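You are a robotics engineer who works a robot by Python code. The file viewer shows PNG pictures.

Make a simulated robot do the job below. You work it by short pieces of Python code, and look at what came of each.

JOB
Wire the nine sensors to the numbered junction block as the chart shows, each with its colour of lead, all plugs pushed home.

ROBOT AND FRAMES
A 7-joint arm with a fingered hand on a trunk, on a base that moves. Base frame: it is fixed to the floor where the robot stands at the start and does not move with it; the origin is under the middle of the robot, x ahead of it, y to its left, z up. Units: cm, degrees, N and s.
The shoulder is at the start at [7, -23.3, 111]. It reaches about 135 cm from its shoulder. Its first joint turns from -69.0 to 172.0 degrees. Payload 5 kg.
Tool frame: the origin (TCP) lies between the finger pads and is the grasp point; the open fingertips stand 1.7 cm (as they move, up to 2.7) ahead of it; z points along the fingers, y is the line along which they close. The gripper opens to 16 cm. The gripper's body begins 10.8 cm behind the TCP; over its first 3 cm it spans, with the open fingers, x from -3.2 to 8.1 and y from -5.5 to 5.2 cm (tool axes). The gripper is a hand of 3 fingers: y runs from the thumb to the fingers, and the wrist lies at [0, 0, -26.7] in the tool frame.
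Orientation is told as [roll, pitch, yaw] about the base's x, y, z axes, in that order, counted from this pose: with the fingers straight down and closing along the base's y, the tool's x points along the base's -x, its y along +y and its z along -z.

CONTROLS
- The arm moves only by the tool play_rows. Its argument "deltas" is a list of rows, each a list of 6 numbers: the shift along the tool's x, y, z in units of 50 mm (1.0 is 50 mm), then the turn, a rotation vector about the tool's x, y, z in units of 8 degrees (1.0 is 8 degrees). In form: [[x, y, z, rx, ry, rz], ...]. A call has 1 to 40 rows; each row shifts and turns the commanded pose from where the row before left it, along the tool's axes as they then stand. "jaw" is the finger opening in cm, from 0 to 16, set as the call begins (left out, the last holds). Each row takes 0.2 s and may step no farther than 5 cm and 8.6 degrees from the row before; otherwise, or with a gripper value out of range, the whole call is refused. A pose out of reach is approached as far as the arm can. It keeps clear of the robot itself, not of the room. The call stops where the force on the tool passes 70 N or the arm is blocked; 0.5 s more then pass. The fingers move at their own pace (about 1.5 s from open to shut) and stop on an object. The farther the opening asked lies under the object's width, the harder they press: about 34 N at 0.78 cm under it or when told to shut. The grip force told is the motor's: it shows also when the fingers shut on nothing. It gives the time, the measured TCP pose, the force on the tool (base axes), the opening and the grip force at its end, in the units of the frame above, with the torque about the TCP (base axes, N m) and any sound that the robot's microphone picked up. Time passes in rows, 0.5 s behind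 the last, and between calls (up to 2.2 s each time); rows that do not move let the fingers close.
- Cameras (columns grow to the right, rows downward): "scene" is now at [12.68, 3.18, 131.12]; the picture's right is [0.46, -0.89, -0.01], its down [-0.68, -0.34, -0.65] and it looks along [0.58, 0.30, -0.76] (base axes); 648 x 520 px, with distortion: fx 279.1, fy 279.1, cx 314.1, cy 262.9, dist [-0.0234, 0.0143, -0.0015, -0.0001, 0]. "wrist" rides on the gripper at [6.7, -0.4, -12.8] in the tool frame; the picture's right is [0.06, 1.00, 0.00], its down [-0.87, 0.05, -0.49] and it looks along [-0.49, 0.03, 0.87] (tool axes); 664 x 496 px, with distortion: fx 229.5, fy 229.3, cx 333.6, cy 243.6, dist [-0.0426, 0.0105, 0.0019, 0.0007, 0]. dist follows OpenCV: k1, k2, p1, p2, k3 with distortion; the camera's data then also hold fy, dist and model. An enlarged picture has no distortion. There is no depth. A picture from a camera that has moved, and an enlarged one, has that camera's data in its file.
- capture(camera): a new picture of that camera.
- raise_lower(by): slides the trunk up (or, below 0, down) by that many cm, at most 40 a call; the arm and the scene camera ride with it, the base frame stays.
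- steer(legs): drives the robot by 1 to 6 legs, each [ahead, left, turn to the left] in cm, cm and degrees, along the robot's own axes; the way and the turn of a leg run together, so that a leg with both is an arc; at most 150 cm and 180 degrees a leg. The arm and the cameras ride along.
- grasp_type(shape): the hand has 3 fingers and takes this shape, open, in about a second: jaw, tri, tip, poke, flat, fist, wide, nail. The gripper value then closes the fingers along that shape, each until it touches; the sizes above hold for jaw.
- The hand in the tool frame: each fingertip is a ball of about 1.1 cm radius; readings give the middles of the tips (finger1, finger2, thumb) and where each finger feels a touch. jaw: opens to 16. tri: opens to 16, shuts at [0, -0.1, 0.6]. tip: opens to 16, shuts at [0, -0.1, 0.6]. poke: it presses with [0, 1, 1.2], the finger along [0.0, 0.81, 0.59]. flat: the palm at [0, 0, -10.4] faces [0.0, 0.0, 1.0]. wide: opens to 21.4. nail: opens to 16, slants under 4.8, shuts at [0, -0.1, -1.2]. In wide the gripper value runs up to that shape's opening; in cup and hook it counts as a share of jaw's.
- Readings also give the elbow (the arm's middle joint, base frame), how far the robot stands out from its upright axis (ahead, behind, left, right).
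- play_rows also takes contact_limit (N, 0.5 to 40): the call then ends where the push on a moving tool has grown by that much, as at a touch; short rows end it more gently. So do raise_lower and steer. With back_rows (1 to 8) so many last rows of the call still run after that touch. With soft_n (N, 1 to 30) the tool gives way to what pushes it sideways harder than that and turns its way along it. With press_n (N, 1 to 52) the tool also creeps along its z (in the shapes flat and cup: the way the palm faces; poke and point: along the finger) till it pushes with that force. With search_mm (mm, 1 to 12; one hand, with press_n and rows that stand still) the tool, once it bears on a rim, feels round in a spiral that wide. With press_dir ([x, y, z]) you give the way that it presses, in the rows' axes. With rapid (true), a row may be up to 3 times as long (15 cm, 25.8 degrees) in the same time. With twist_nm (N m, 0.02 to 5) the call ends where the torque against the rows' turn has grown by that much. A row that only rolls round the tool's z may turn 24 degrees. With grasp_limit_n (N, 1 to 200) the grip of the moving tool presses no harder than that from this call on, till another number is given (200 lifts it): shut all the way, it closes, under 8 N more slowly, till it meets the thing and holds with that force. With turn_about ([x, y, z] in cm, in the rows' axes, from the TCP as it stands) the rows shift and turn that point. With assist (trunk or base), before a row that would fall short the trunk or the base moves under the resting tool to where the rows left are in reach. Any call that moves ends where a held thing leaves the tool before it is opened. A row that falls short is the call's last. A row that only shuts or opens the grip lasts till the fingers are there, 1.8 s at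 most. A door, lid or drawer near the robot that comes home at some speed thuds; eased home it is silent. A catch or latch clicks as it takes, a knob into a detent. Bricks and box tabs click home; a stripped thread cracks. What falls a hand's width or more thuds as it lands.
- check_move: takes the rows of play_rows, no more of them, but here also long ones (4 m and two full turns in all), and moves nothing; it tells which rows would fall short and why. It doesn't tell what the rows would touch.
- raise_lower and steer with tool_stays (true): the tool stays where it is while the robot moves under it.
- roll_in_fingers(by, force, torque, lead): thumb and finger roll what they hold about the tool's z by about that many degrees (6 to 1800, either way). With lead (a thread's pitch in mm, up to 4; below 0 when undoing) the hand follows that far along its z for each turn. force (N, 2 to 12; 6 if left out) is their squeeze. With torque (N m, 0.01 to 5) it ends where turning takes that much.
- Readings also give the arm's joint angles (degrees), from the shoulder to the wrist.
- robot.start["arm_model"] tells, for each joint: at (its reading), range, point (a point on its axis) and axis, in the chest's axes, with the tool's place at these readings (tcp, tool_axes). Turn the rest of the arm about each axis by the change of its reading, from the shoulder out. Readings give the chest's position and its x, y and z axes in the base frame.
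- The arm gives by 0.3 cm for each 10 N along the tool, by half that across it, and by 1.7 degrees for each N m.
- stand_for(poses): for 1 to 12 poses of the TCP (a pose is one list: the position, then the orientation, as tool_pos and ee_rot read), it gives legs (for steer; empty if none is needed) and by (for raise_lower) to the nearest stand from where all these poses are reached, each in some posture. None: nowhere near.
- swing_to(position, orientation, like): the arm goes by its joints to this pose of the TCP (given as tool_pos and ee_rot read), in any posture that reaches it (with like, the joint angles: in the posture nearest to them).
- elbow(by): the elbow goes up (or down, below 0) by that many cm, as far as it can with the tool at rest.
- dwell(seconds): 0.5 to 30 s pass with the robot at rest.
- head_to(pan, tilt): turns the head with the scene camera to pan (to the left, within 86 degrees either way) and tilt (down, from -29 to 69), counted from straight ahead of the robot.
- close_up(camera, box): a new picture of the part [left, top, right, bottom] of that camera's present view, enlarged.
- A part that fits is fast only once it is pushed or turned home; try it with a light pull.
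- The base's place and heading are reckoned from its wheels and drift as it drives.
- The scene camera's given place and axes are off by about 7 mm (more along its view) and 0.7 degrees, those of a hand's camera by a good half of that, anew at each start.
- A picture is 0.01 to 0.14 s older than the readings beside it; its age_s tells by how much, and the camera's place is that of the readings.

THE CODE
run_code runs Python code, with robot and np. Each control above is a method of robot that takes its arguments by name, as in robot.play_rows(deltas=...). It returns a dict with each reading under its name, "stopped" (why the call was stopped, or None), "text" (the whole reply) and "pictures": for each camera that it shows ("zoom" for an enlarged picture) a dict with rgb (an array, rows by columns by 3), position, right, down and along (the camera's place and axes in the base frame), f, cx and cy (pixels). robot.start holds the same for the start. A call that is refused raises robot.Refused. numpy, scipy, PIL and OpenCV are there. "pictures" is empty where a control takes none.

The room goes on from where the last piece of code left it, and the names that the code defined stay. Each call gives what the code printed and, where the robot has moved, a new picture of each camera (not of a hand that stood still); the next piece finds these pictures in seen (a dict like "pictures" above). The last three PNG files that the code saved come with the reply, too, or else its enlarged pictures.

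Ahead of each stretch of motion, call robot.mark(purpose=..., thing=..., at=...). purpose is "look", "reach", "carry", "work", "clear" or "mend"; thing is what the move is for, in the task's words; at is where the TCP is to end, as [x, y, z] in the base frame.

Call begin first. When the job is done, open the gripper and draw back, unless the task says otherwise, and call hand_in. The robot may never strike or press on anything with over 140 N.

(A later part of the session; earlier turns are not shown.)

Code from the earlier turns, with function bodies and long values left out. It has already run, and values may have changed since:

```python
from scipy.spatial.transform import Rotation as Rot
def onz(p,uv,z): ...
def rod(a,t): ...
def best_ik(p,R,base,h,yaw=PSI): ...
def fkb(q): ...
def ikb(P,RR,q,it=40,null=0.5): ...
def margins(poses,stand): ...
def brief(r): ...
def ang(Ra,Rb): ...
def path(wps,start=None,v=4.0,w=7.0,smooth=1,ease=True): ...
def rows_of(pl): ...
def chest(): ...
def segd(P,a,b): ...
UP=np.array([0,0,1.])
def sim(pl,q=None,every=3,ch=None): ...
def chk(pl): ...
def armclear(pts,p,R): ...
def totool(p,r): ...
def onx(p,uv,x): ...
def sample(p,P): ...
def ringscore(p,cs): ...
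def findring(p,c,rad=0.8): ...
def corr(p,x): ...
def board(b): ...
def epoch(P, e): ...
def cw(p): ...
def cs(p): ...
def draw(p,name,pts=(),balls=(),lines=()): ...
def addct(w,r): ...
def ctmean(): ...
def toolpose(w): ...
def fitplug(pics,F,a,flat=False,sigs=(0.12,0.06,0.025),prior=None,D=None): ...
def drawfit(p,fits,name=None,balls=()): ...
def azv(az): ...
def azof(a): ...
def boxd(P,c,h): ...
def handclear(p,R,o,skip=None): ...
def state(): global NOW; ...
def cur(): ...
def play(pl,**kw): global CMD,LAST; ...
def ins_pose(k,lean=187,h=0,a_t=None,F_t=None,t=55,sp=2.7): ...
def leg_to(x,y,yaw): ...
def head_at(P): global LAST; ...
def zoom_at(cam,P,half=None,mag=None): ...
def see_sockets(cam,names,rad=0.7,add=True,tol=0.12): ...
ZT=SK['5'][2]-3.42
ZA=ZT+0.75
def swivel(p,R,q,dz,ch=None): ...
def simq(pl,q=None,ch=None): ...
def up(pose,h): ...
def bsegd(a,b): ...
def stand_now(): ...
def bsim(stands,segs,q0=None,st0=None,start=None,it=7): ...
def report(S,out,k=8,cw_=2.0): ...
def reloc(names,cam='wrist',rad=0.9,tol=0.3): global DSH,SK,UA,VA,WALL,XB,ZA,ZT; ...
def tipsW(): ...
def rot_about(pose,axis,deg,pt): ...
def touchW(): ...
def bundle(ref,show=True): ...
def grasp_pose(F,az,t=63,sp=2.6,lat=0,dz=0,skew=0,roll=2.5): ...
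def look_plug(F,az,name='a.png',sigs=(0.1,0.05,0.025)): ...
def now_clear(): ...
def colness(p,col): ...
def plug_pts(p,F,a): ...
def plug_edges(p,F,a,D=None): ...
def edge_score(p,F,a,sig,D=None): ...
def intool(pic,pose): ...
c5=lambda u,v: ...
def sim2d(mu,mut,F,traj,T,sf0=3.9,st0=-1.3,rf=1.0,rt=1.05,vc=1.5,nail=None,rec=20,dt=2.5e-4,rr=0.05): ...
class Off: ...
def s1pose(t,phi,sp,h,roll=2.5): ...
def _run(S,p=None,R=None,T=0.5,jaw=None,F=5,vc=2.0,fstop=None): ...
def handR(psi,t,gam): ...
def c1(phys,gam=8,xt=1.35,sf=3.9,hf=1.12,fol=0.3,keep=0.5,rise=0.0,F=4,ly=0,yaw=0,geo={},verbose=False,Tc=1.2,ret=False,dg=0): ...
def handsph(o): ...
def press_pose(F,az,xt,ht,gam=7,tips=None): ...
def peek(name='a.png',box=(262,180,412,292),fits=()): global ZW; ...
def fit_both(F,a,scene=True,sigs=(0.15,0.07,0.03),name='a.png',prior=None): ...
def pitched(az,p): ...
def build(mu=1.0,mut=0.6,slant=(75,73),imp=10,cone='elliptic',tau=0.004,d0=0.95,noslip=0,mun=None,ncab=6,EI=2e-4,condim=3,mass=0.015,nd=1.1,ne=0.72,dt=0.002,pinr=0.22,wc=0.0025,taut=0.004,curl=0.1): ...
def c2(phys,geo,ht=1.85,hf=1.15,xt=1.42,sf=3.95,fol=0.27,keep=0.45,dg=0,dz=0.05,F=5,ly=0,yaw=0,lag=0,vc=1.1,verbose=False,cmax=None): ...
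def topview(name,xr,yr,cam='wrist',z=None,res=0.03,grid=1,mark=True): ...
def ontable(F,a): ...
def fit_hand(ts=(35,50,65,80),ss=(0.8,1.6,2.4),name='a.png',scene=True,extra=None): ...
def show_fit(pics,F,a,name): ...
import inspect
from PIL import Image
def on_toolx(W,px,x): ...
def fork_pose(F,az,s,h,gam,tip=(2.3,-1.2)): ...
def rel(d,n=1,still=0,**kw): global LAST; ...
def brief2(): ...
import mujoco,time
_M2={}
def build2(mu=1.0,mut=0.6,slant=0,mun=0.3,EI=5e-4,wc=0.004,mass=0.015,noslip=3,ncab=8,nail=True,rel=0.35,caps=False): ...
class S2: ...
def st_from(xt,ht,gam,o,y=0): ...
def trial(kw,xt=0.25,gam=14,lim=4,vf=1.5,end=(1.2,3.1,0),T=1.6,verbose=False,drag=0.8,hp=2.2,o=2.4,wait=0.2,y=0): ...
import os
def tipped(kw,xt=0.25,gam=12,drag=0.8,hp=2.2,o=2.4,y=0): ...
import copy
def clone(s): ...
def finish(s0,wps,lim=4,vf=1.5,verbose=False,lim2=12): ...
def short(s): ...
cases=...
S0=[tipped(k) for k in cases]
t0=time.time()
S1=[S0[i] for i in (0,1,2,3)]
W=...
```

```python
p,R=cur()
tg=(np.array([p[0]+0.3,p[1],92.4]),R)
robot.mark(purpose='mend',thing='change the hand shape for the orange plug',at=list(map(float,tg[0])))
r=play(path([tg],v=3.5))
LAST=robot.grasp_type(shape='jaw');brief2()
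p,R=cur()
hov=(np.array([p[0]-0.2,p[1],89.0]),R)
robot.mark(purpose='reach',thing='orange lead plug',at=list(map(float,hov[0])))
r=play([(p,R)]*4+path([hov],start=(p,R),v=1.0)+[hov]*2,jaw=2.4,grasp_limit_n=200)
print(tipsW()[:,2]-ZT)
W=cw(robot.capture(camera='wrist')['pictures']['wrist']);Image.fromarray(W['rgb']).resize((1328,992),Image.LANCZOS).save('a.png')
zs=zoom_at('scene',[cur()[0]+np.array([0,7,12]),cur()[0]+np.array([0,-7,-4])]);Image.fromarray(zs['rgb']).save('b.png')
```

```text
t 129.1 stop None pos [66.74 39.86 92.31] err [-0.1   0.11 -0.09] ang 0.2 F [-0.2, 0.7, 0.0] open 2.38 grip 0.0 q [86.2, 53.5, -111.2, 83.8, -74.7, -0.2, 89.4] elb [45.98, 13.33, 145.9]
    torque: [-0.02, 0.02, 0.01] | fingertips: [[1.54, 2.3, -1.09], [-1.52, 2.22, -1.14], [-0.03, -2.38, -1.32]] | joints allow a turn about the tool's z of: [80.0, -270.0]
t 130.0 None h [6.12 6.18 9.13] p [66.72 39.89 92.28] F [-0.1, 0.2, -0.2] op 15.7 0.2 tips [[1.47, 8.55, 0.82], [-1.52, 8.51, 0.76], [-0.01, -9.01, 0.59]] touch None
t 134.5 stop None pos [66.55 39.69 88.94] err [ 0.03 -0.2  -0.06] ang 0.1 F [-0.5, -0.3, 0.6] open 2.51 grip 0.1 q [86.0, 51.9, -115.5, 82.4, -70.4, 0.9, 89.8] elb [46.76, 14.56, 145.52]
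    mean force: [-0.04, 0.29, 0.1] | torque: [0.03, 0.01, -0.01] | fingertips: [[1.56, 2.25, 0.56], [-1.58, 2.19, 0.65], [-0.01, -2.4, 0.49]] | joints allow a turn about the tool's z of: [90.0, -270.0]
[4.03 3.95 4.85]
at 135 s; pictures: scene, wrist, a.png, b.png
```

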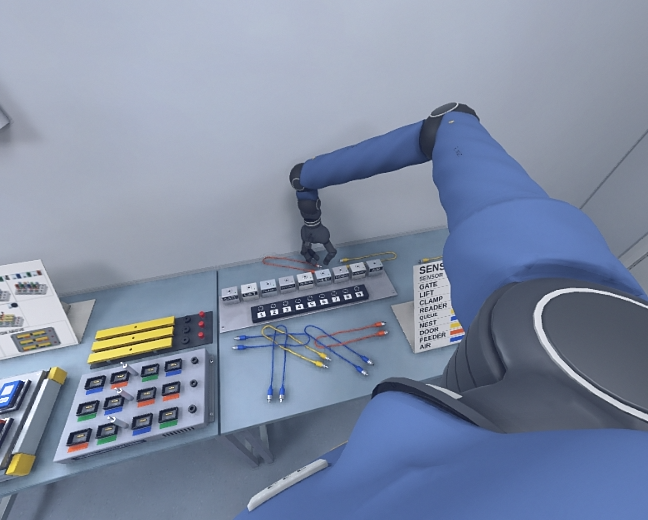

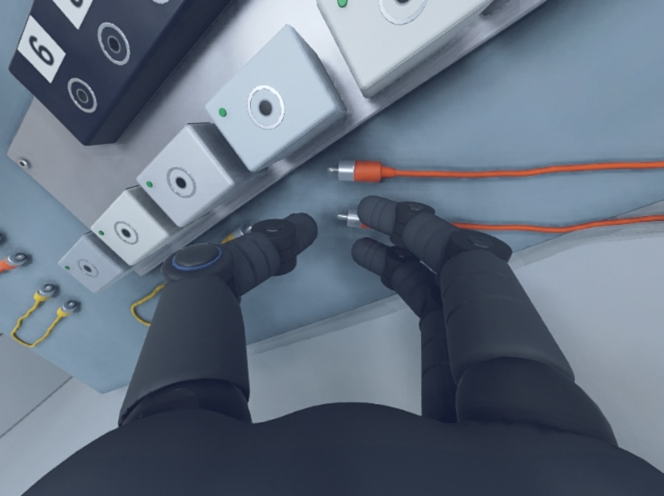

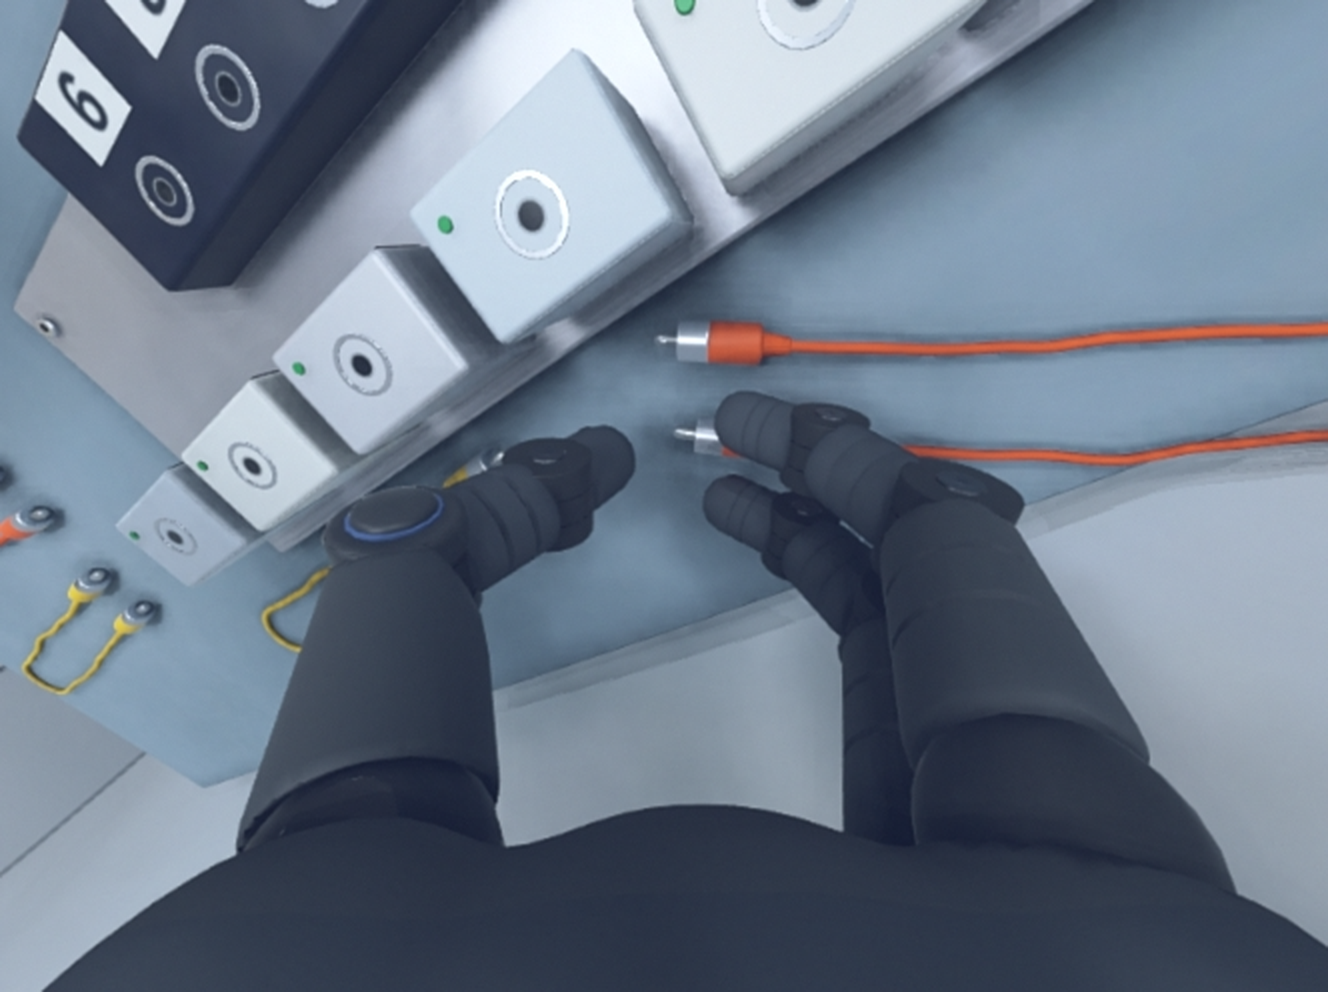

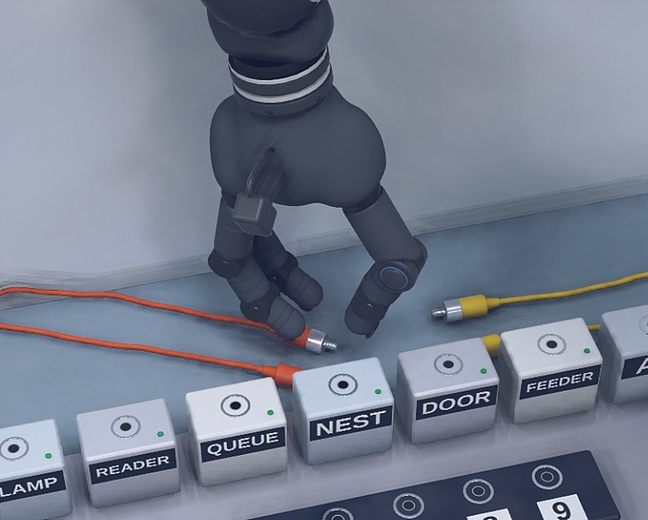

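```python
print('f1 joint',on_toolx(W,(414.5,208),2.6),'f2',on_toolx(W,(402.5,256),-0.4),'f1 knuckle',on_toolx(W,(479.5,242.5),2.85),'th joint',on_toolx(W,(274.5,229),1.2),'th knuckle',on_toolx(W,(196.5,258),1.5))
p,R=cur();T=tipsW()
zs=cs(zoom_at('scene',[T[2]+[0,0,4],T[0]+[0,3,-2],T[2]+[0,-3,-2]]));drawfit(zs,[],'b.png',balls=[(t,1.1) for t in T])
f1=onz(W,(347,218),ZA);Fa,aa=look_plug(f1,-120,'a.png')
```

```text
f1 joint [ 2.6   4.09 -1.29] f2 [-0.4   4.01 -1.47] f1 knuckle [ 2.85  5.28 -5.43] th joint [ 1.2  -3.42 -1.9 ] th knuckle [ 1.5  -5.78 -5.39]
plug [67.1  39.87 84.75] az -117.5 score 0.11
at 135 s; pictures: b.png, a.png
```

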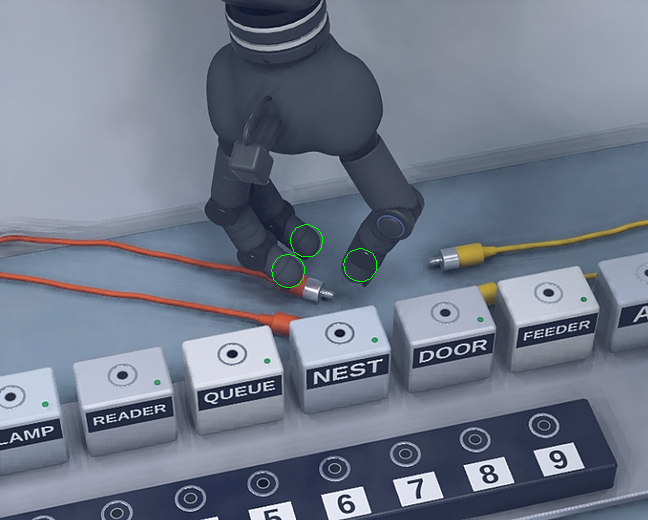

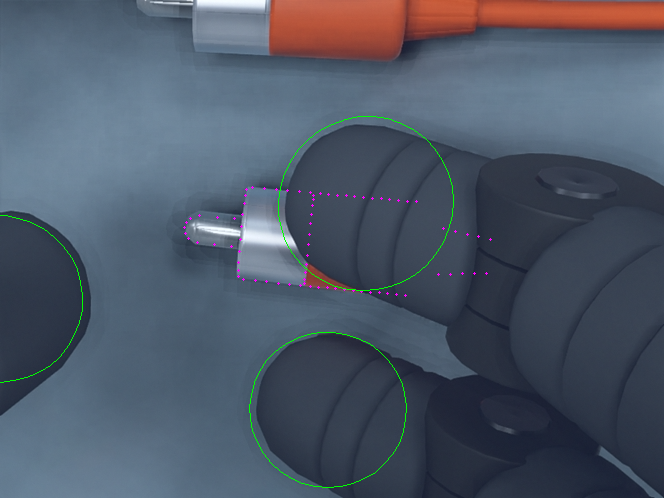

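```python
src=inspect.getsource(build2).replace("sl=np.radians(slant);","sl=np.radians(slant[0] if sg>0 else slant[1]);").replace("slant=0,","slant=(43,23),")
exec(src);_M2.clear()
t0=time.time()
cases=[dict(mu=0.6,mut=0.6),dict(mu=0.8,mut=0.3),dict(mu=1.0,mut=1.0),dict(mu=1.3,mut=0.6)]
w=[(0.2,0,0,0),(1.2,0.3,1.5,0)]
for xt,gam in ((0.0,10),(0.25,10),(0.5,10),(0.25,6)):
    S0=[tipped(k,xt=xt,gam=gam,hp=2.22) for k in cases]
    print(xt,gam,['%.0f'%np.degrees(np.arcsin(-s.plug()[1][2])) for s in S0],[short(finish(s,w)) for s in S0])
    print('    ',S0[2].info())
print(time.time()-t0)
```

```text
0.0 10 ['30', '31', '31', '31'] ['  8/3.0/1.1', '  9/3.6/1.7', ' 56/3.5/2.1', ' 53/3.4/1.9']
     pitch 31 yaw 0 F [ 0.38 -0.    0.63] s [4.12 4.12 0.61] h [1.6 2.5] D 4.71 Fx 0.3 Fz -6.8 sq 0.9 body-table body-th
0.25 10 ['32', '33', '33', '33'] [' 69/3.3/2.3', ' 67/3.2/2.1', ' 64/3.2/1.9', ' 58/3.2/1.6']
     pitch 33 yaw 0 F [ 0.4  -0.    0.62] s [3.85 3.85 0.41] h [1.53 2.39] D 4.70 Fx 0.5 Fz -4.3 sq 0.2 body-table body-th pin-table
0.5 10 ['-0', '31', '31', '33'] ['  7/1.3/-0.6', ' 74/2.9/2.1', ' 68/2.9/1.8', ' 62/2.9/1.4']
     pitch 31 yaw -0 F [ 0.39 -0.    0.64] s [3.61 3.61 0.09] h [1.46 2.29] D 4.70 Fx 0.5 Fz -1.8 sq -0.1 body-table body-th
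0.25 6 ['32', '33', '33', '33'] ['  4/2.9/1.0', '  5/3.5/1.6', ' 58/3.4/2.0', ' 54/3.4/1.8']
     pitch 33 yaw 0 F [0.4  0.   0.62] s [4.06 4.06 0.41] h [1.85 2.39] D 4.70 Fx 0.5 Fz -4.3 sq -0.1 body-table body-th pin-table
20.460740566253662
at 135 s; pictures: none, as the robot has not moved
```

```python
TJ=np.array([[1.5,2.24,0.6],[-1.5,2.24,0.6],[0,-2.4,0.5]])
def jpose(F,az,xt,ht,gam,T=None):
    T=TJ if T is None else np.array(T);v=T[:2].mean(0)-T[2];g0=np.degrees(np.arctan2(v[2],v[1]))
    a=azv(az);y=-a;R0=np.stack([np.cross(y,-UP),y,-UP],1);R=R0@rod([1.,0,0],np.radians(gam-g0))
    th=np.array([F[0],F[1],ZT+ht])+a*xt
    return th-R@np.array([0,T[2][1],T[2][2]]),R
def rep(F,az):
    T=tipsW();a=azv(az);l=np.cross(UP,a);print('  ahead',np.round((T-F)@a,2),'side',np.round((T-F)@l,2),'h',np.round(T[:,2]-ZT,2))
def handsph(o):
    y=1.1+o/2;S=[]
    for x,sg in ((1.5,1),(-1.5,1),(0,-1)):
        J=[[x,y,0.6],[x,y*0.85+2.2,-1.35],[x,y*0.55+4.1,-5.45],[x,3.4,-11.5]] if sg>0 else [[x,-y-0.1,0.5],[x,-y*0.85-1.5,-1.9],[x,-y*0.55-4.55,-5.4],[x,-3.4,-11.5]]
        J=np.array(J,float);rr=[1.15,1.25,1.55,1.45]
        for i in range(3):
            for t in np.linspace(0,1,4)[:-1]: S.append(np.r_[J[i]+(J[i+1]-J[i])*t,rr[i] if t==0 else min(rr[i],rr[i+1])])
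    for x in (-1.2,1.2):
        for y_ in (-3.2,0,3.2):
            for z in (-12.7,-15): S.append([x,y_,z,2.4])
    S+=[[6.7,-0.4,-13.2,2.0],[4.5,-0.4,-14,1.2],[0,0,-19,3.5],[0,0,-23,4.5],[0,0,-26.7,5]]
    return np.array(S,float)
aa=-118.
P1=jpose(Fa,aa,0.35,2.9,11);P2=jpose(Fa,aa,1.2,2.3,11)
print(P1[0],handclear(*P1,2.4),handclear(*P2,2.4))
robot.mark(purpose='reach',thing='orange lead plug',at=list(map(float,P1[0])))
r=play(path([P1],v=1.0,w=3)+[P1]*1);rep(Fa,aa)
Fa,aa=look_plug(Fa,aa,'a.png');rep(Fa,aa)
```

```text
[68.08 41.72 86.98] {'table': 0.85, 'wall': 0.39, 'sens': 4.15, 'block': 13.09, 'chart': 34.49} {'table': 0.25, 'wall': 0.88, 'sens': 3.44, 'block': 12.4, 'chart': 33.83}
t 135.9 stop None pos [68.09 41.91 86.97] err [ 0.01  0.19 -0.02] ang 0.2 F [-0.6, 0.5, -0.2] open 2.51 grip 0.1 q [84.2, 48.2, -115.4, 77.3, -69.9, 1.9, 87.9] elb [47.89, 18.31, 144.1]
    torque: [0.01, -0.04, 0.01] | fingertips: [[1.56, 2.25, 0.56], [-1.58, 2.19, 0.65], [-0.01, -2.4, 0.49]] | joints allow a turn about the tool's z of: [90.0, -270.0]
  ahead [-4.39 -4.32  0.18] side [-1.65  1.49 -0.07] h [2.04 1.95 2.9 ]
plug [67.11 40.03 84.75] az -119.2 score 0.23
  ahead [-4.2  -4.2   0.33] side [-1.68  1.47  0.  ] h [2.04 1.95 2.9 ]
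at 136 s; pictures: scene, wrist, a.png
```

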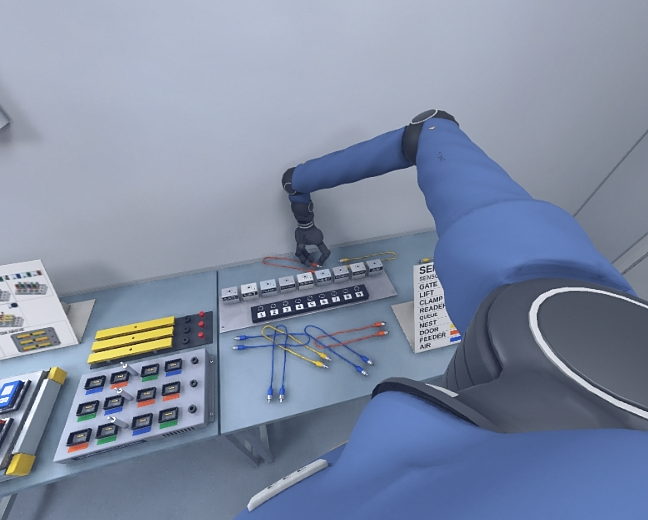

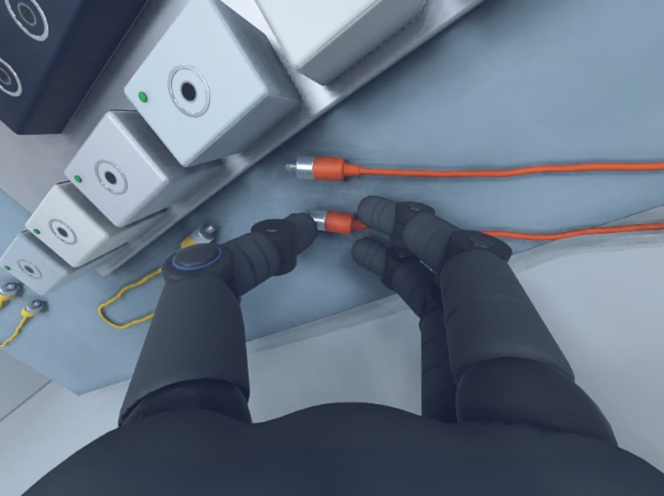

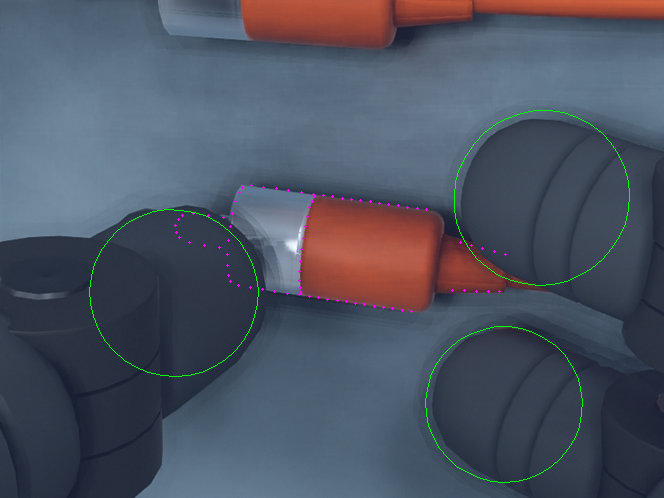

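```python
robot.mark(purpose='work',thing='tip the orange plug up',at=list(map(float,P2[0])))
rel([0,0,-0.65],2,2);brief2();rep(Fa,aa)
peek('a.png',box=(270,170,430,290),fits=[(Fa,azv(aa))])
```

```text
t 136.9 None h [1.54 1.46 2.41] p [68.09 41.96 86.47] F [-0.55, -0.06, 3.54] op 2.48 0.1 tips [[1.56, 2.25, 0.56], [-1.58, 2.19, 0.65], [-0.01, -2.4, 0.49]] touch [None, None, [0.01, -2.0, 1.46]]
  ahead [-4.25 -4.24  0.29] side [-1.7   1.44 -0.03] h [1.54 1.46 2.41]
at 137 s; pictures: scene, wrist, a.png
```

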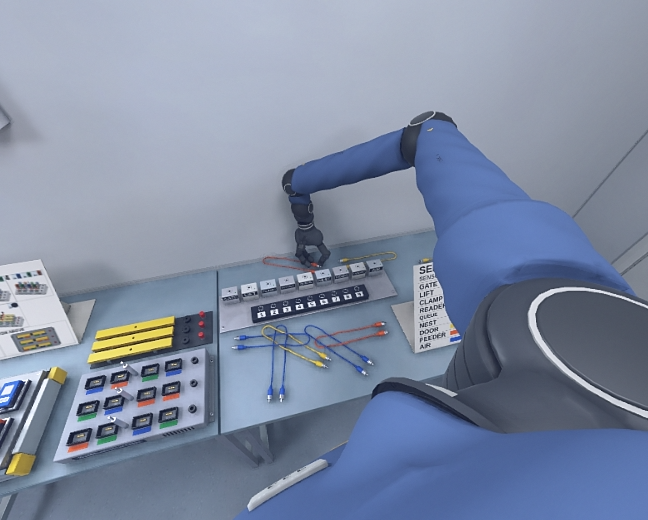

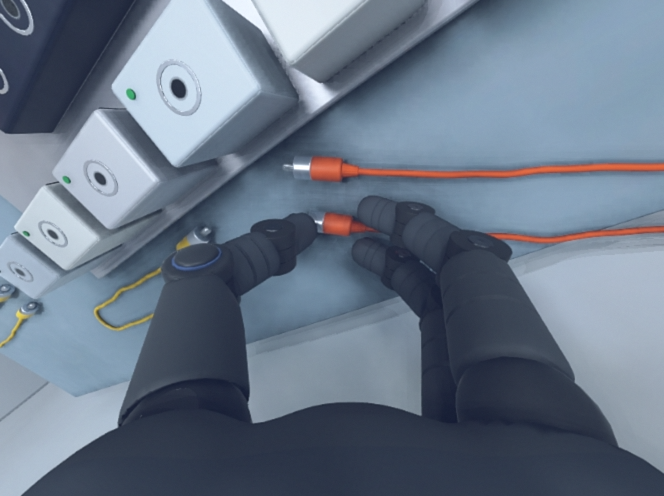

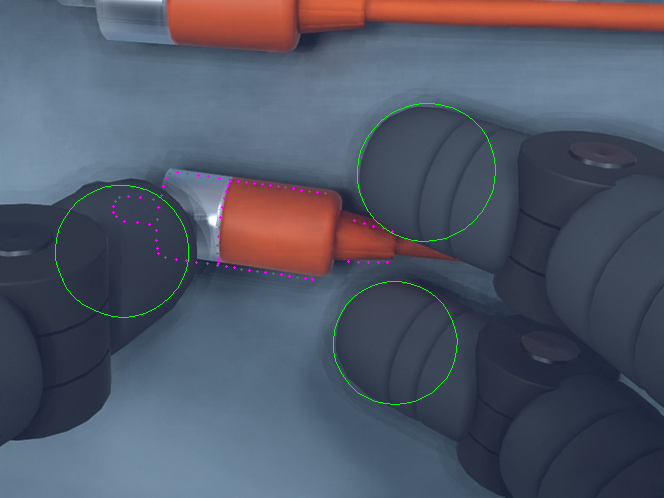

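```python
a=azv(aa)
rel(a*0.85+[0,0,-0.15],3,2);brief2();rep(Fa,aa)
peek('a.png',box=(270,170,430,290),fits=[(Fa,azv(aa))])
zs=zoom_at('scene',[Fa+np.array([0,6,5]),Fa+np.array([0,-4,-1])]);Image.fromarray(zs['rgb']).save('b.png')
```

```text
t 138.0 None h [1.4  1.31 2.27] p [67.73 41.28 86.33] F [-0.71, -0.98, 4.44] op 2.36 0.0 tips [[1.56, 2.25, 0.56], [-1.58, 2.19, 0.65], [-0.01, -2.4, 0.49]] touch [None, None, [-0.03, -1.78, 1.32]]
  ahead [-3.48 -3.46  1.06] side [-1.67  1.47 -0.01] h [1.4  1.31 2.27]
at 138 s; pictures: scene, wrist, a.png, b.png
```

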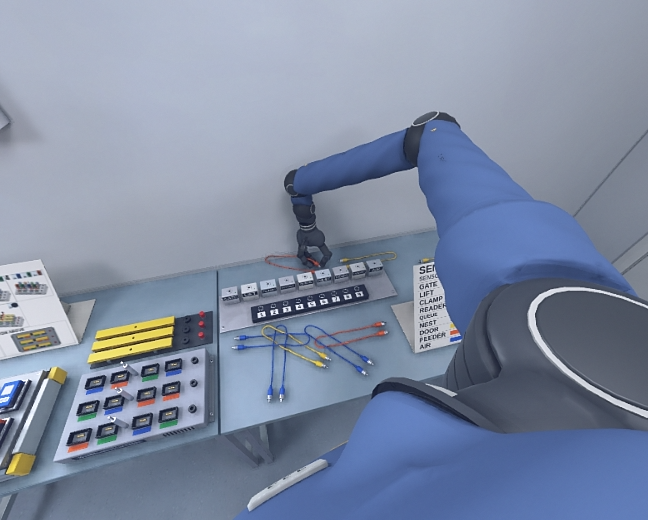

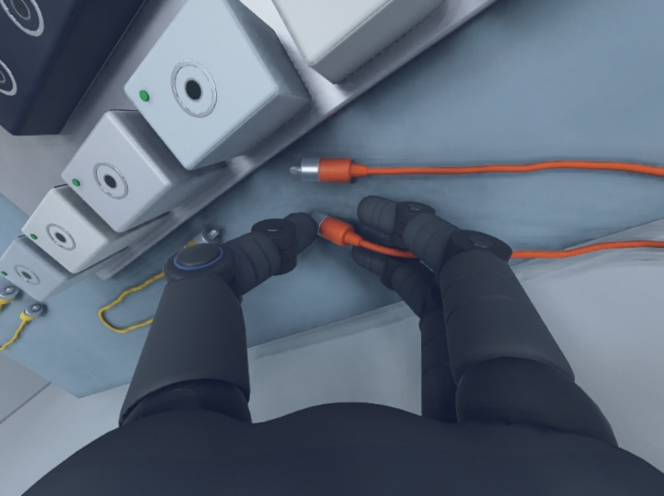

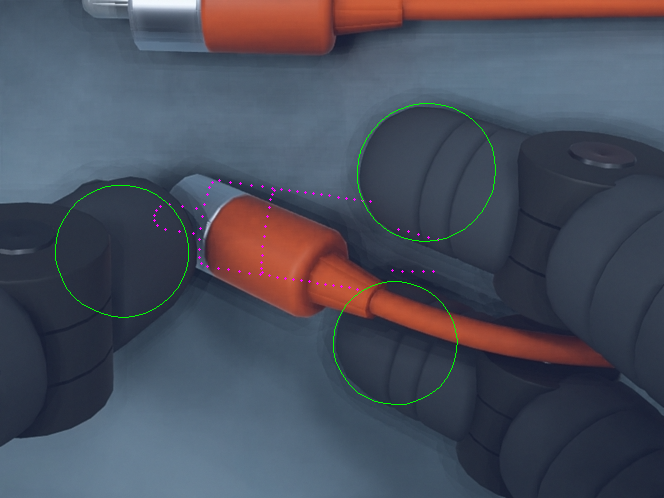

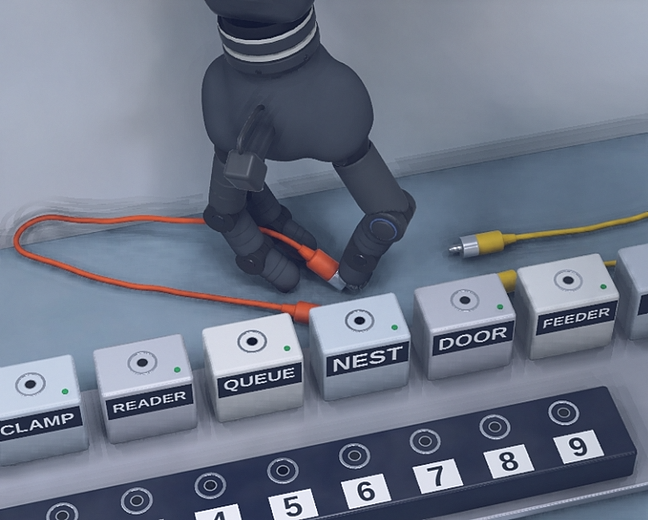

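```python
best=[]
for th in (28,36,44):
    best.append(fit_both(Fa+a*0.45-UP*0.1,pitched(aa,th),name='a.png'))
```

```text
plug F [66.96 39.75 84.57] a [-0.4  -0.74 -0.55] pitch 33.1 az -118.4 score 0.45 | tool F [-0.05 -1.38  2.04] a [ 0.   -0.73  0.68] | s [3.65 3.56 0.31] rad [2.14 2.09 1.83]
plug F [66.98 39.75 84.54] a [-0.39 -0.73 -0.56] pitch 33.9 az -117.9 score 0.45 | tool F [-0.06 -1.37  2.06] a [-0.   -0.72  0.69] | s [3.65 3.53 0.34] rad [2.15 2.11 1.85]
plug F [66.97 39.75 84.56] a [-0.39 -0.74 -0.55] pitch 33.5 az -118.2 score 0.45 | tool F [-0.05 -1.38  2.04] a [ 0.   -0.73  0.69] | s [3.65 3.55 0.32] rad [2.15 2.1  1.83]
at 138 s; pictures: a.png
```

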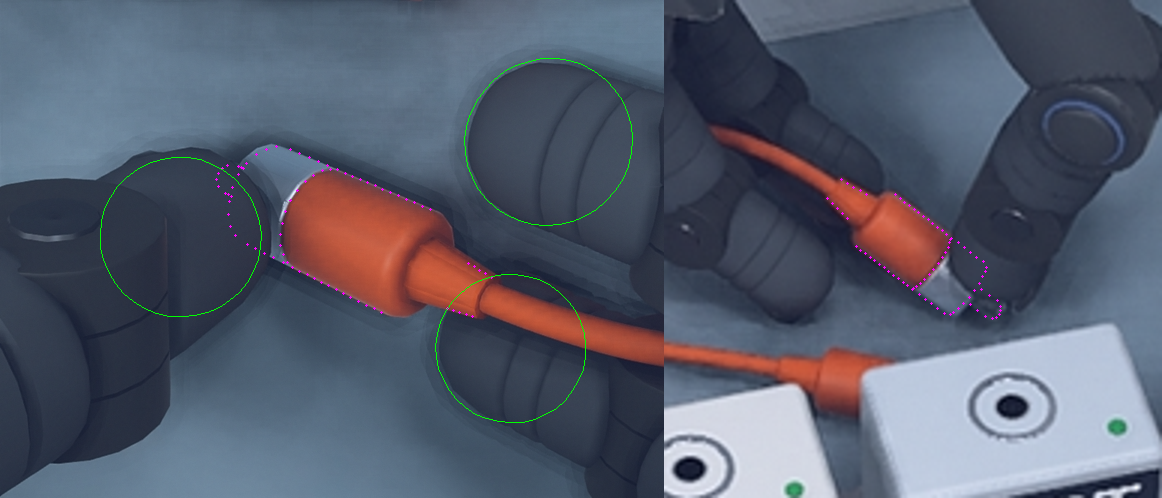

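```python
rel(a*0.35+[0,0,-0.03],2,2);brief2();rep(Fa,aa)
Fp,ap=fit_both(Fa+a*0.5-UP*0.2,pitched(aa,38),name='a.png')
```

```text
t 139.4 None h [1.29 1.21 2.15] p [67.52 40.86 86.22] F [0.18, 0.24, 1.02] op 2.39 0.1 tips [[1.56, 2.25, 0.56], [-1.58, 2.19, 0.65], [-0.01, -2.4, 0.49]] touch [[1.25, 2.1, 1.9], None, [-0.02, -1.96, 1.54]]
  ahead [-3.   -2.99  1.54] side [-1.65  1.49  0.02] h [1.29 1.21 2.15]
plug F [67.32 39.94 84.23] a [-0.22 -0.86 -0.46] pitch 27.3 az -104.0 score 0.32 | tool F [-0.26 -0.55  2.11] a [-0.22 -0.77  0.6 ] | s [ 3.48  2.7  -0.41] rad [1.2  2.02 2.44]
at 140 s; pictures: scene, wrist, a.png
```

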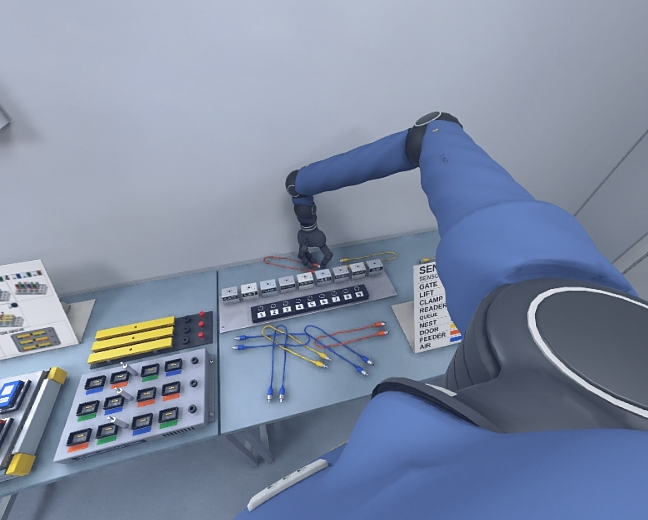

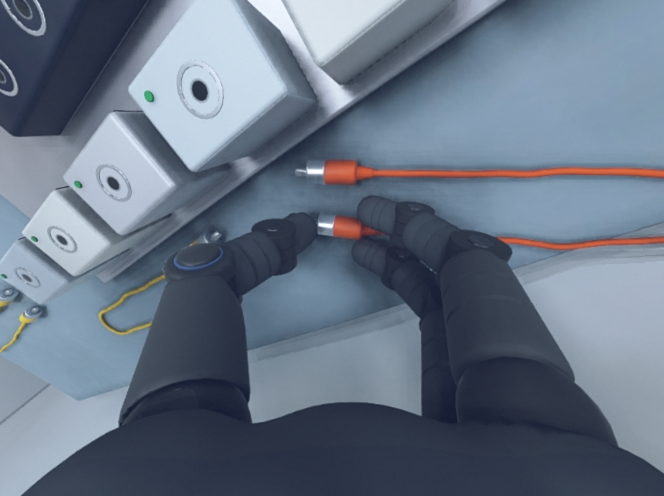

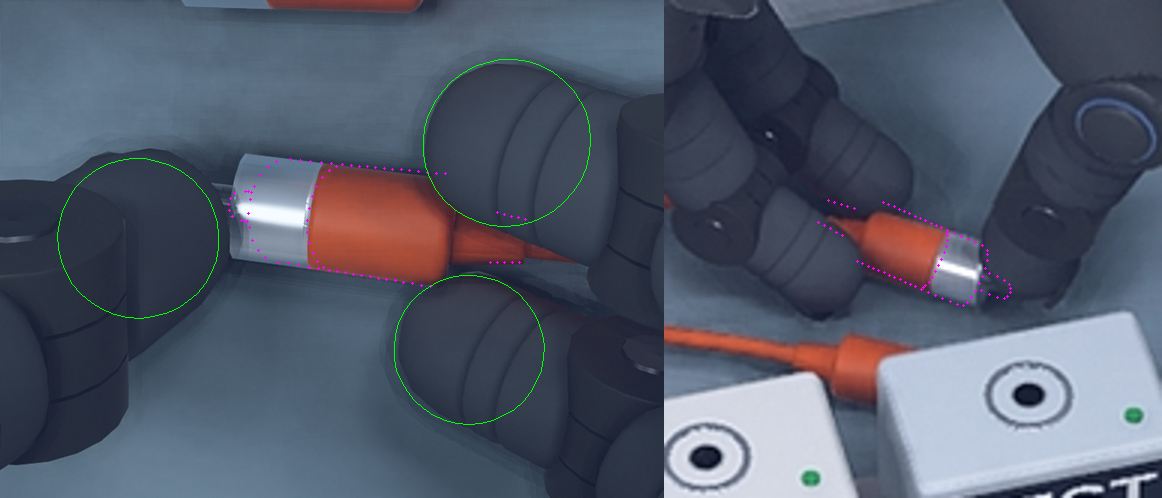

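```python
P1=jpose(Fa,aa,0.3,3.4,11)
robot.mark(purpose='mend',thing='orange lead plug',at=list(map(float,P1[0])))
p,R=cur()
r=play(path([(p+UP*1.0,R),P1],v=0.8,w=3))
LAST=robot.play_rows(deltas=[[0,0,0,0,0,0]],jaw=4.4);print(LAST['time'],LAST['opening'])
for lim in (1,):
    r1=robot.play_rows(deltas=[[0,0,0.01,0,0,0]],jaw=0,grasp_limit_n=lim);print(r1['time'],r1['opening'],r1['fingertips'],r1['grip_force'])
    r2=robot.play_rows(deltas=[[0,0,0.01,0,0,0]],jaw=2.3);print(r2['time'],r2['opening'],r2['fingertips'])
LAST=robot.dwell(seconds=0.5);brief2()
Fa,aa=look_plug(Fa,aa,'a.png');rep(Fa,aa)
```

```text
t 140.8 stop None pos [68.07 41.99 87.45] err [-0.09  0.08 -0.03] ang 0.2 F [-0.2, -0.3, -0.4] open 2.36 grip 0.0 q [84.1, 48.3, -115.1, 77.3, -70.0, 1.9, 89.2] elb [47.46, 18.04, 144.33]
    torque: [0.0, 0.03, 0.0] | fingertips: [[1.56, 2.25, 0.56], [-1.58, 2.19, 0.65], [-0.01, -2.4, 0.49]] | joints allow a turn about the tool's z of: [90.0, -270.0]
141.5 4.25
143.4 0.0 [[1.54, 0.78, 0.57], [-1.47, 0.76, 0.62], [-0.04, -0.78, 0.55]] 0.8
144.5 2.3 [[1.51, 2.19, 0.58], [-1.49, 2.27, 0.57], [-0.02, -2.38, 0.5]]
t 145.0 None h [2.46 2.46 3.32] p [68.13 41.93 87.4 ] F [0.28, 0.0, 0.19] op 2.3 0.1 tips [[1.51, 2.19, 0.58], [-1.49, 2.27, 0.57], [0.04, -2.44, 0.5]] touch None
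plug [67.23 39.27 84.75] az -117.1 score 0.19
  ahead [-4.89 -4.85 -0.29] side [-1.83  1.17 -0.54] h [2.46 2.46 3.32]
at 145 s; pictures: scene, wrist, a.png
```

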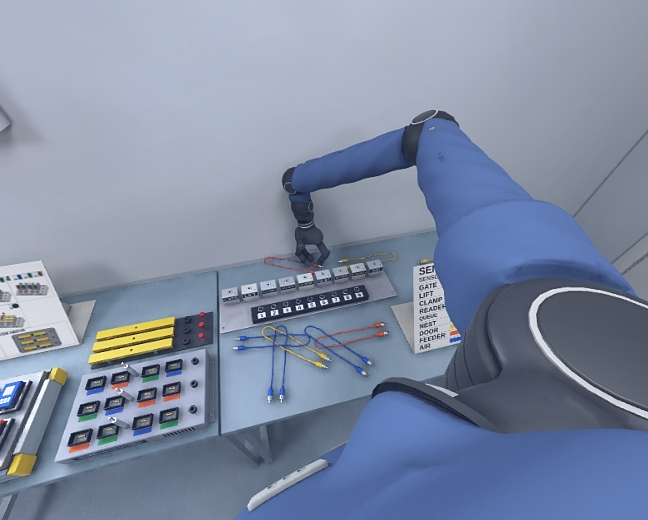

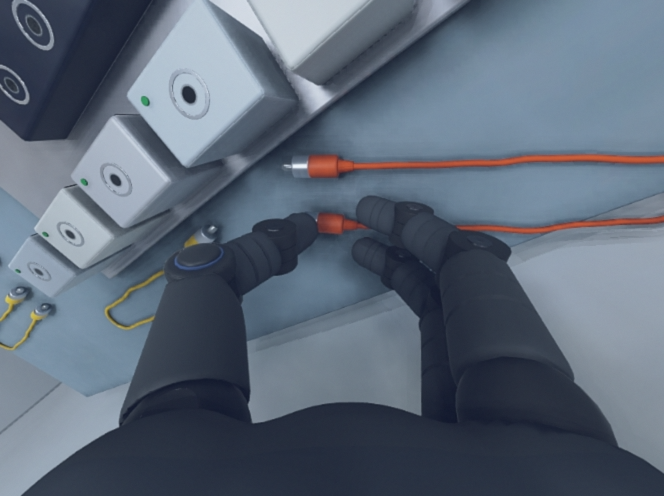

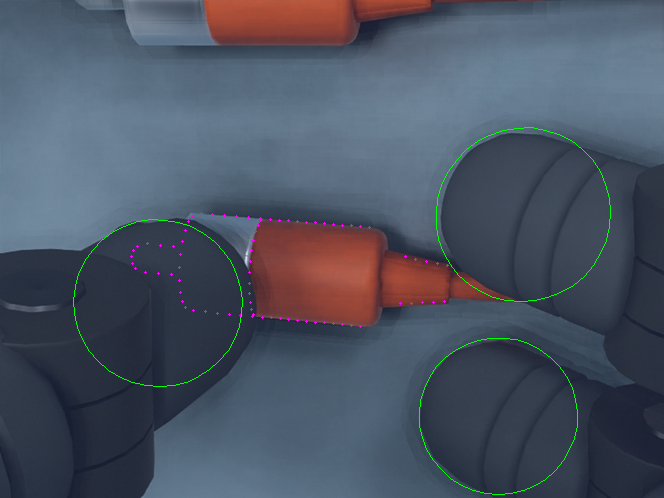

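```python
T=np.array(LAST['fingertips']);T[:,0]=[1.5,-1.5,0]
P1=jpose(Fa,aa,0.3,2.85,11.5,T)
robot.mark(purpose='reach',thing='orange lead plug',at=list(map(float,P1[0])))
r=play(path([P1],v=0.6,w=2));rep(Fa,aa)
Fa,aa=look_plug(Fa,aa,'a.png');rep(Fa,aa)
```

```text
t 145.8 stop None pos [68.34 41.18 86.85] err [ 0.11 -0.04 -0.04] ang 0.3 F [0.0, -0.2, 0.4] open 2.32 grip 0.1 q [83.9, 48.2, -115.7, 76.8, -69.8, 1.6, 86.8] elb [47.64, 18.13, 144.52]
    torque: [-0.02, 0.05, -0.02] | fingertips: [[1.51, 2.19, 0.58], [-1.49, 2.27, 0.57], [0.04, -2.44, 0.5]] | joints allow a turn about the tool's z of: [90.0, -270.0]
  ahead [-4.25 -4.33  0.29] side [-1.38  1.62  0.07] h [1.88 1.88 2.8 ]
plug [67.41 39.3  84.75] az -117.4 score 0.22
  ahead [-4.14 -4.23  0.4 ] side [-1.56  1.44 -0.07] h [1.88 1.88 2.8 ]
at 146 s; pictures: scene, wrist, a.png
```

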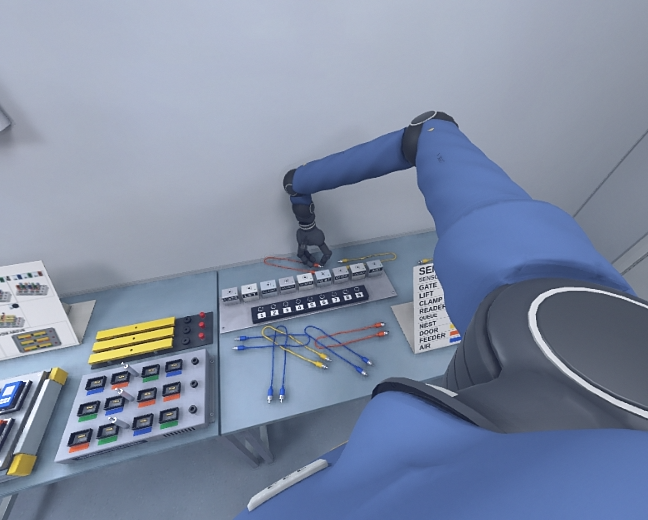

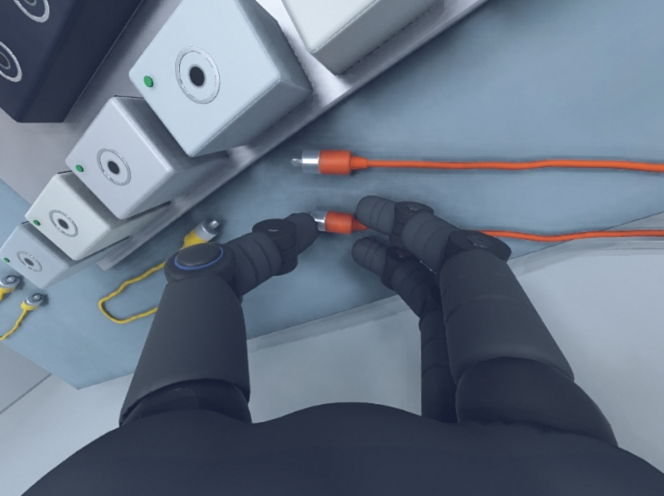

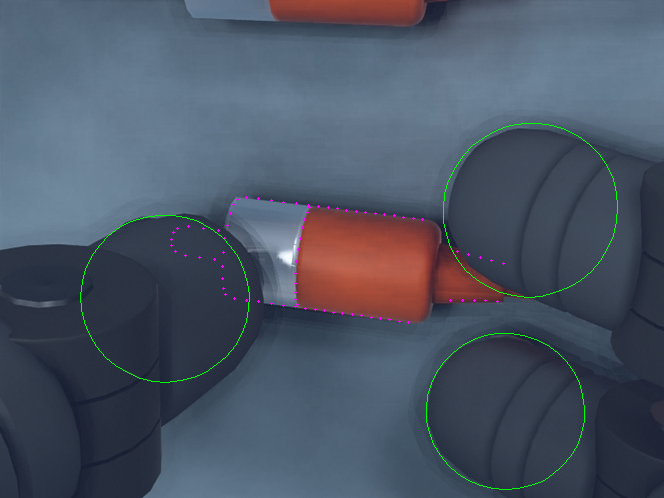

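```python
def rows_w(ds,R=None):
    """world-frame steps (dx,dy,dz[,rotvec deg]) -> tool rows"""
    R=cur()[1] if R is None else R;out=[]
    for d in ds:
        d=np.array(d,float);w=d[3:] if len(d)>3 else np.zeros(3)
        out.append([float(v) for v in np.r_[R.T@d[:3]/5,R.T@w/8]])
        if np.any(w): R=Rot.from_rotvec(np.radians(w)).as_matrix()@R
    return out
def go_w(ds,**kw):
    global LAST
    LAST=robot.play_rows(deltas=rows_w(ds),**kw);return LAST
a=azv(aa);l=np.cross(UP,a)
robot.mark(purpose='work',thing='tip the orange plug up',at=list(map(float,cur()[0]+a*0.7-UP*0.6)))
go_w([-a*0.12+l*0.07-UP*0.35,-UP*0.22,a*0.2-UP*0.03,a*0.35-UP*0.05,a*0.27-UP*0.05]);brief2();rep(Fa,aa)
Fp,ap=fit_both(Fa+a*0.4-UP*0.2,pitched(aa,32),name='a.png')
```

```text
t 147.2 None h [1.33 1.34 2.33] p [67.95 40.5  86.28] F [-0.5, -1.5, 3.7] op 2.36 0.0 tips [[1.51, 2.19, 0.58], [-1.49, 2.27, 0.57], [-0.05, -2.31, 0.42]] touch [None, None, [-0.04, -1.71, 1.2]]
  ahead [-3.33 -3.42  1.06] side [-1.59  1.41 -0.01] h [1.33 1.34 2.33]
plug F [67.02 38.99 84.73] a [-0.41 -0.76 -0.5 ] pitch 29.9 az -118.6 score 0.45 | tool F [ 0.13 -1.43  1.81] a [ 0.02 -0.76  0.65] | s [3.52 3.65 0.24] rad [2.03 2.12 1.64]
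at 149 s; pictures: scene, wrist, a.png
```

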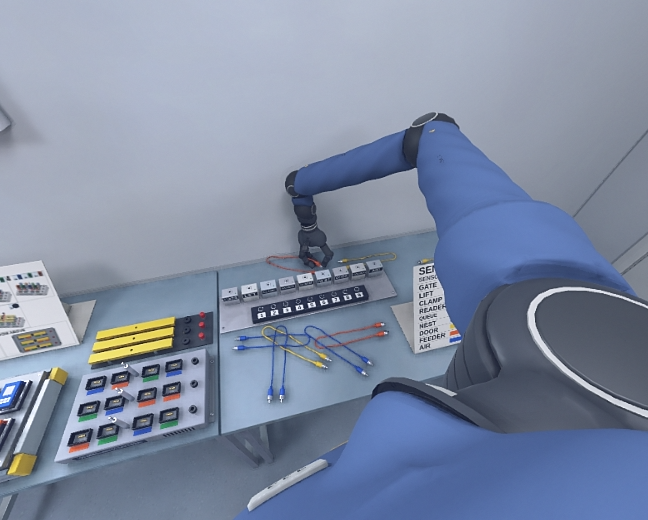

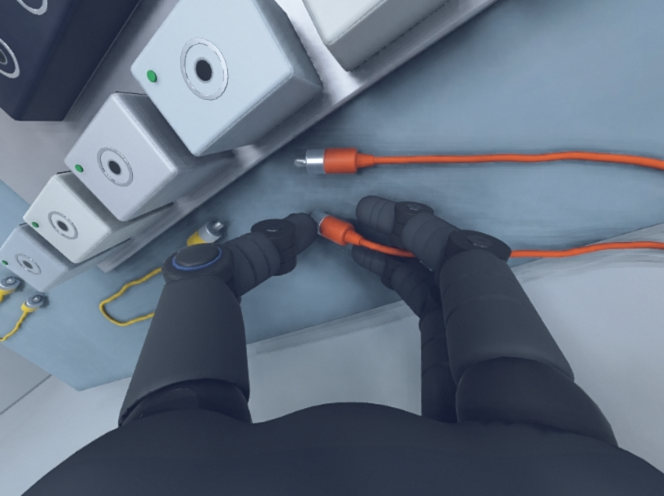

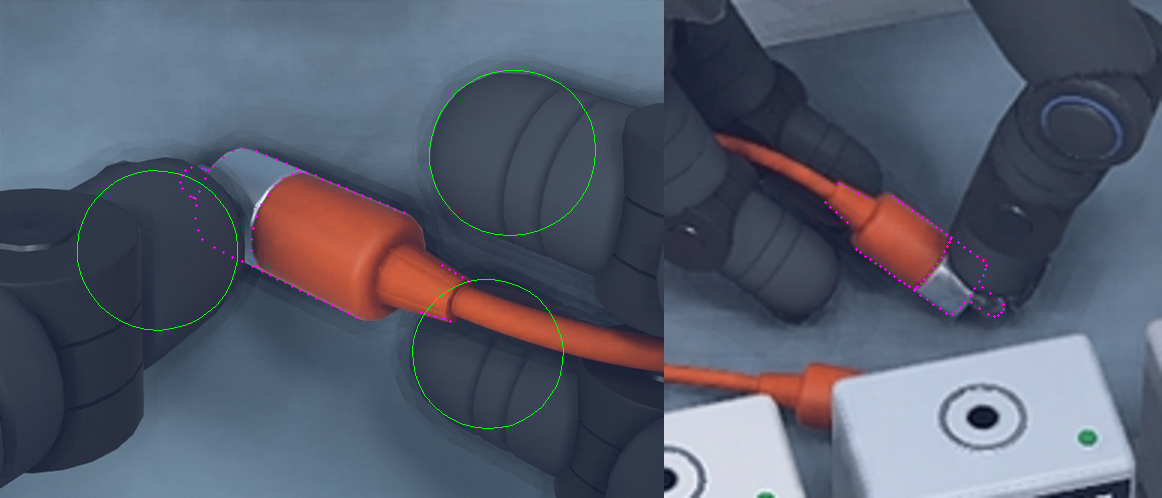

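```python
robot.mark(purpose='reach',thing='orange lead plug',at=list(map(float,cur()[0]+a*0.25)))
go_w([a*0.25,a*0.0],jaw=0,grasp_limit_n=4);brief2();rep(Fa,aa)
Fp,ap=fit_both(Fp,ap,name='a.png')
```

```text
t 149.9 None h [1.4  1.3  2.12] p [67.94 40.31 86.19] F [-0.9, -0.3, 0.1] op 1.49 0.0 tips [[1.5, 1.53, 0.54], [-1.51, 1.31, 0.69], [-0.09, -2.37, 0.53]] touch [[0.73, 1.24, 0.24], [-0.57, 1.21, 0.24], [-0.01, -1.52, 1.18]]
  ahead [-2.54 -2.32  1.28] side [-1.48  1.53  0.13] h [1.4  1.3  2.12]
plug F [67.37 39.34 84.75] a [-0.38 -0.66 -0.64] pitch 40.2 az -119.9 score 0.36 | tool F [ 0.09 -0.83  1.66] a [ 0.04 -0.63  0.77] | s [ 2.31  2.17 -0.09] rad [1.87 1.84 1.91]
at 152 s; pictures: scene, wrist, a.png
```

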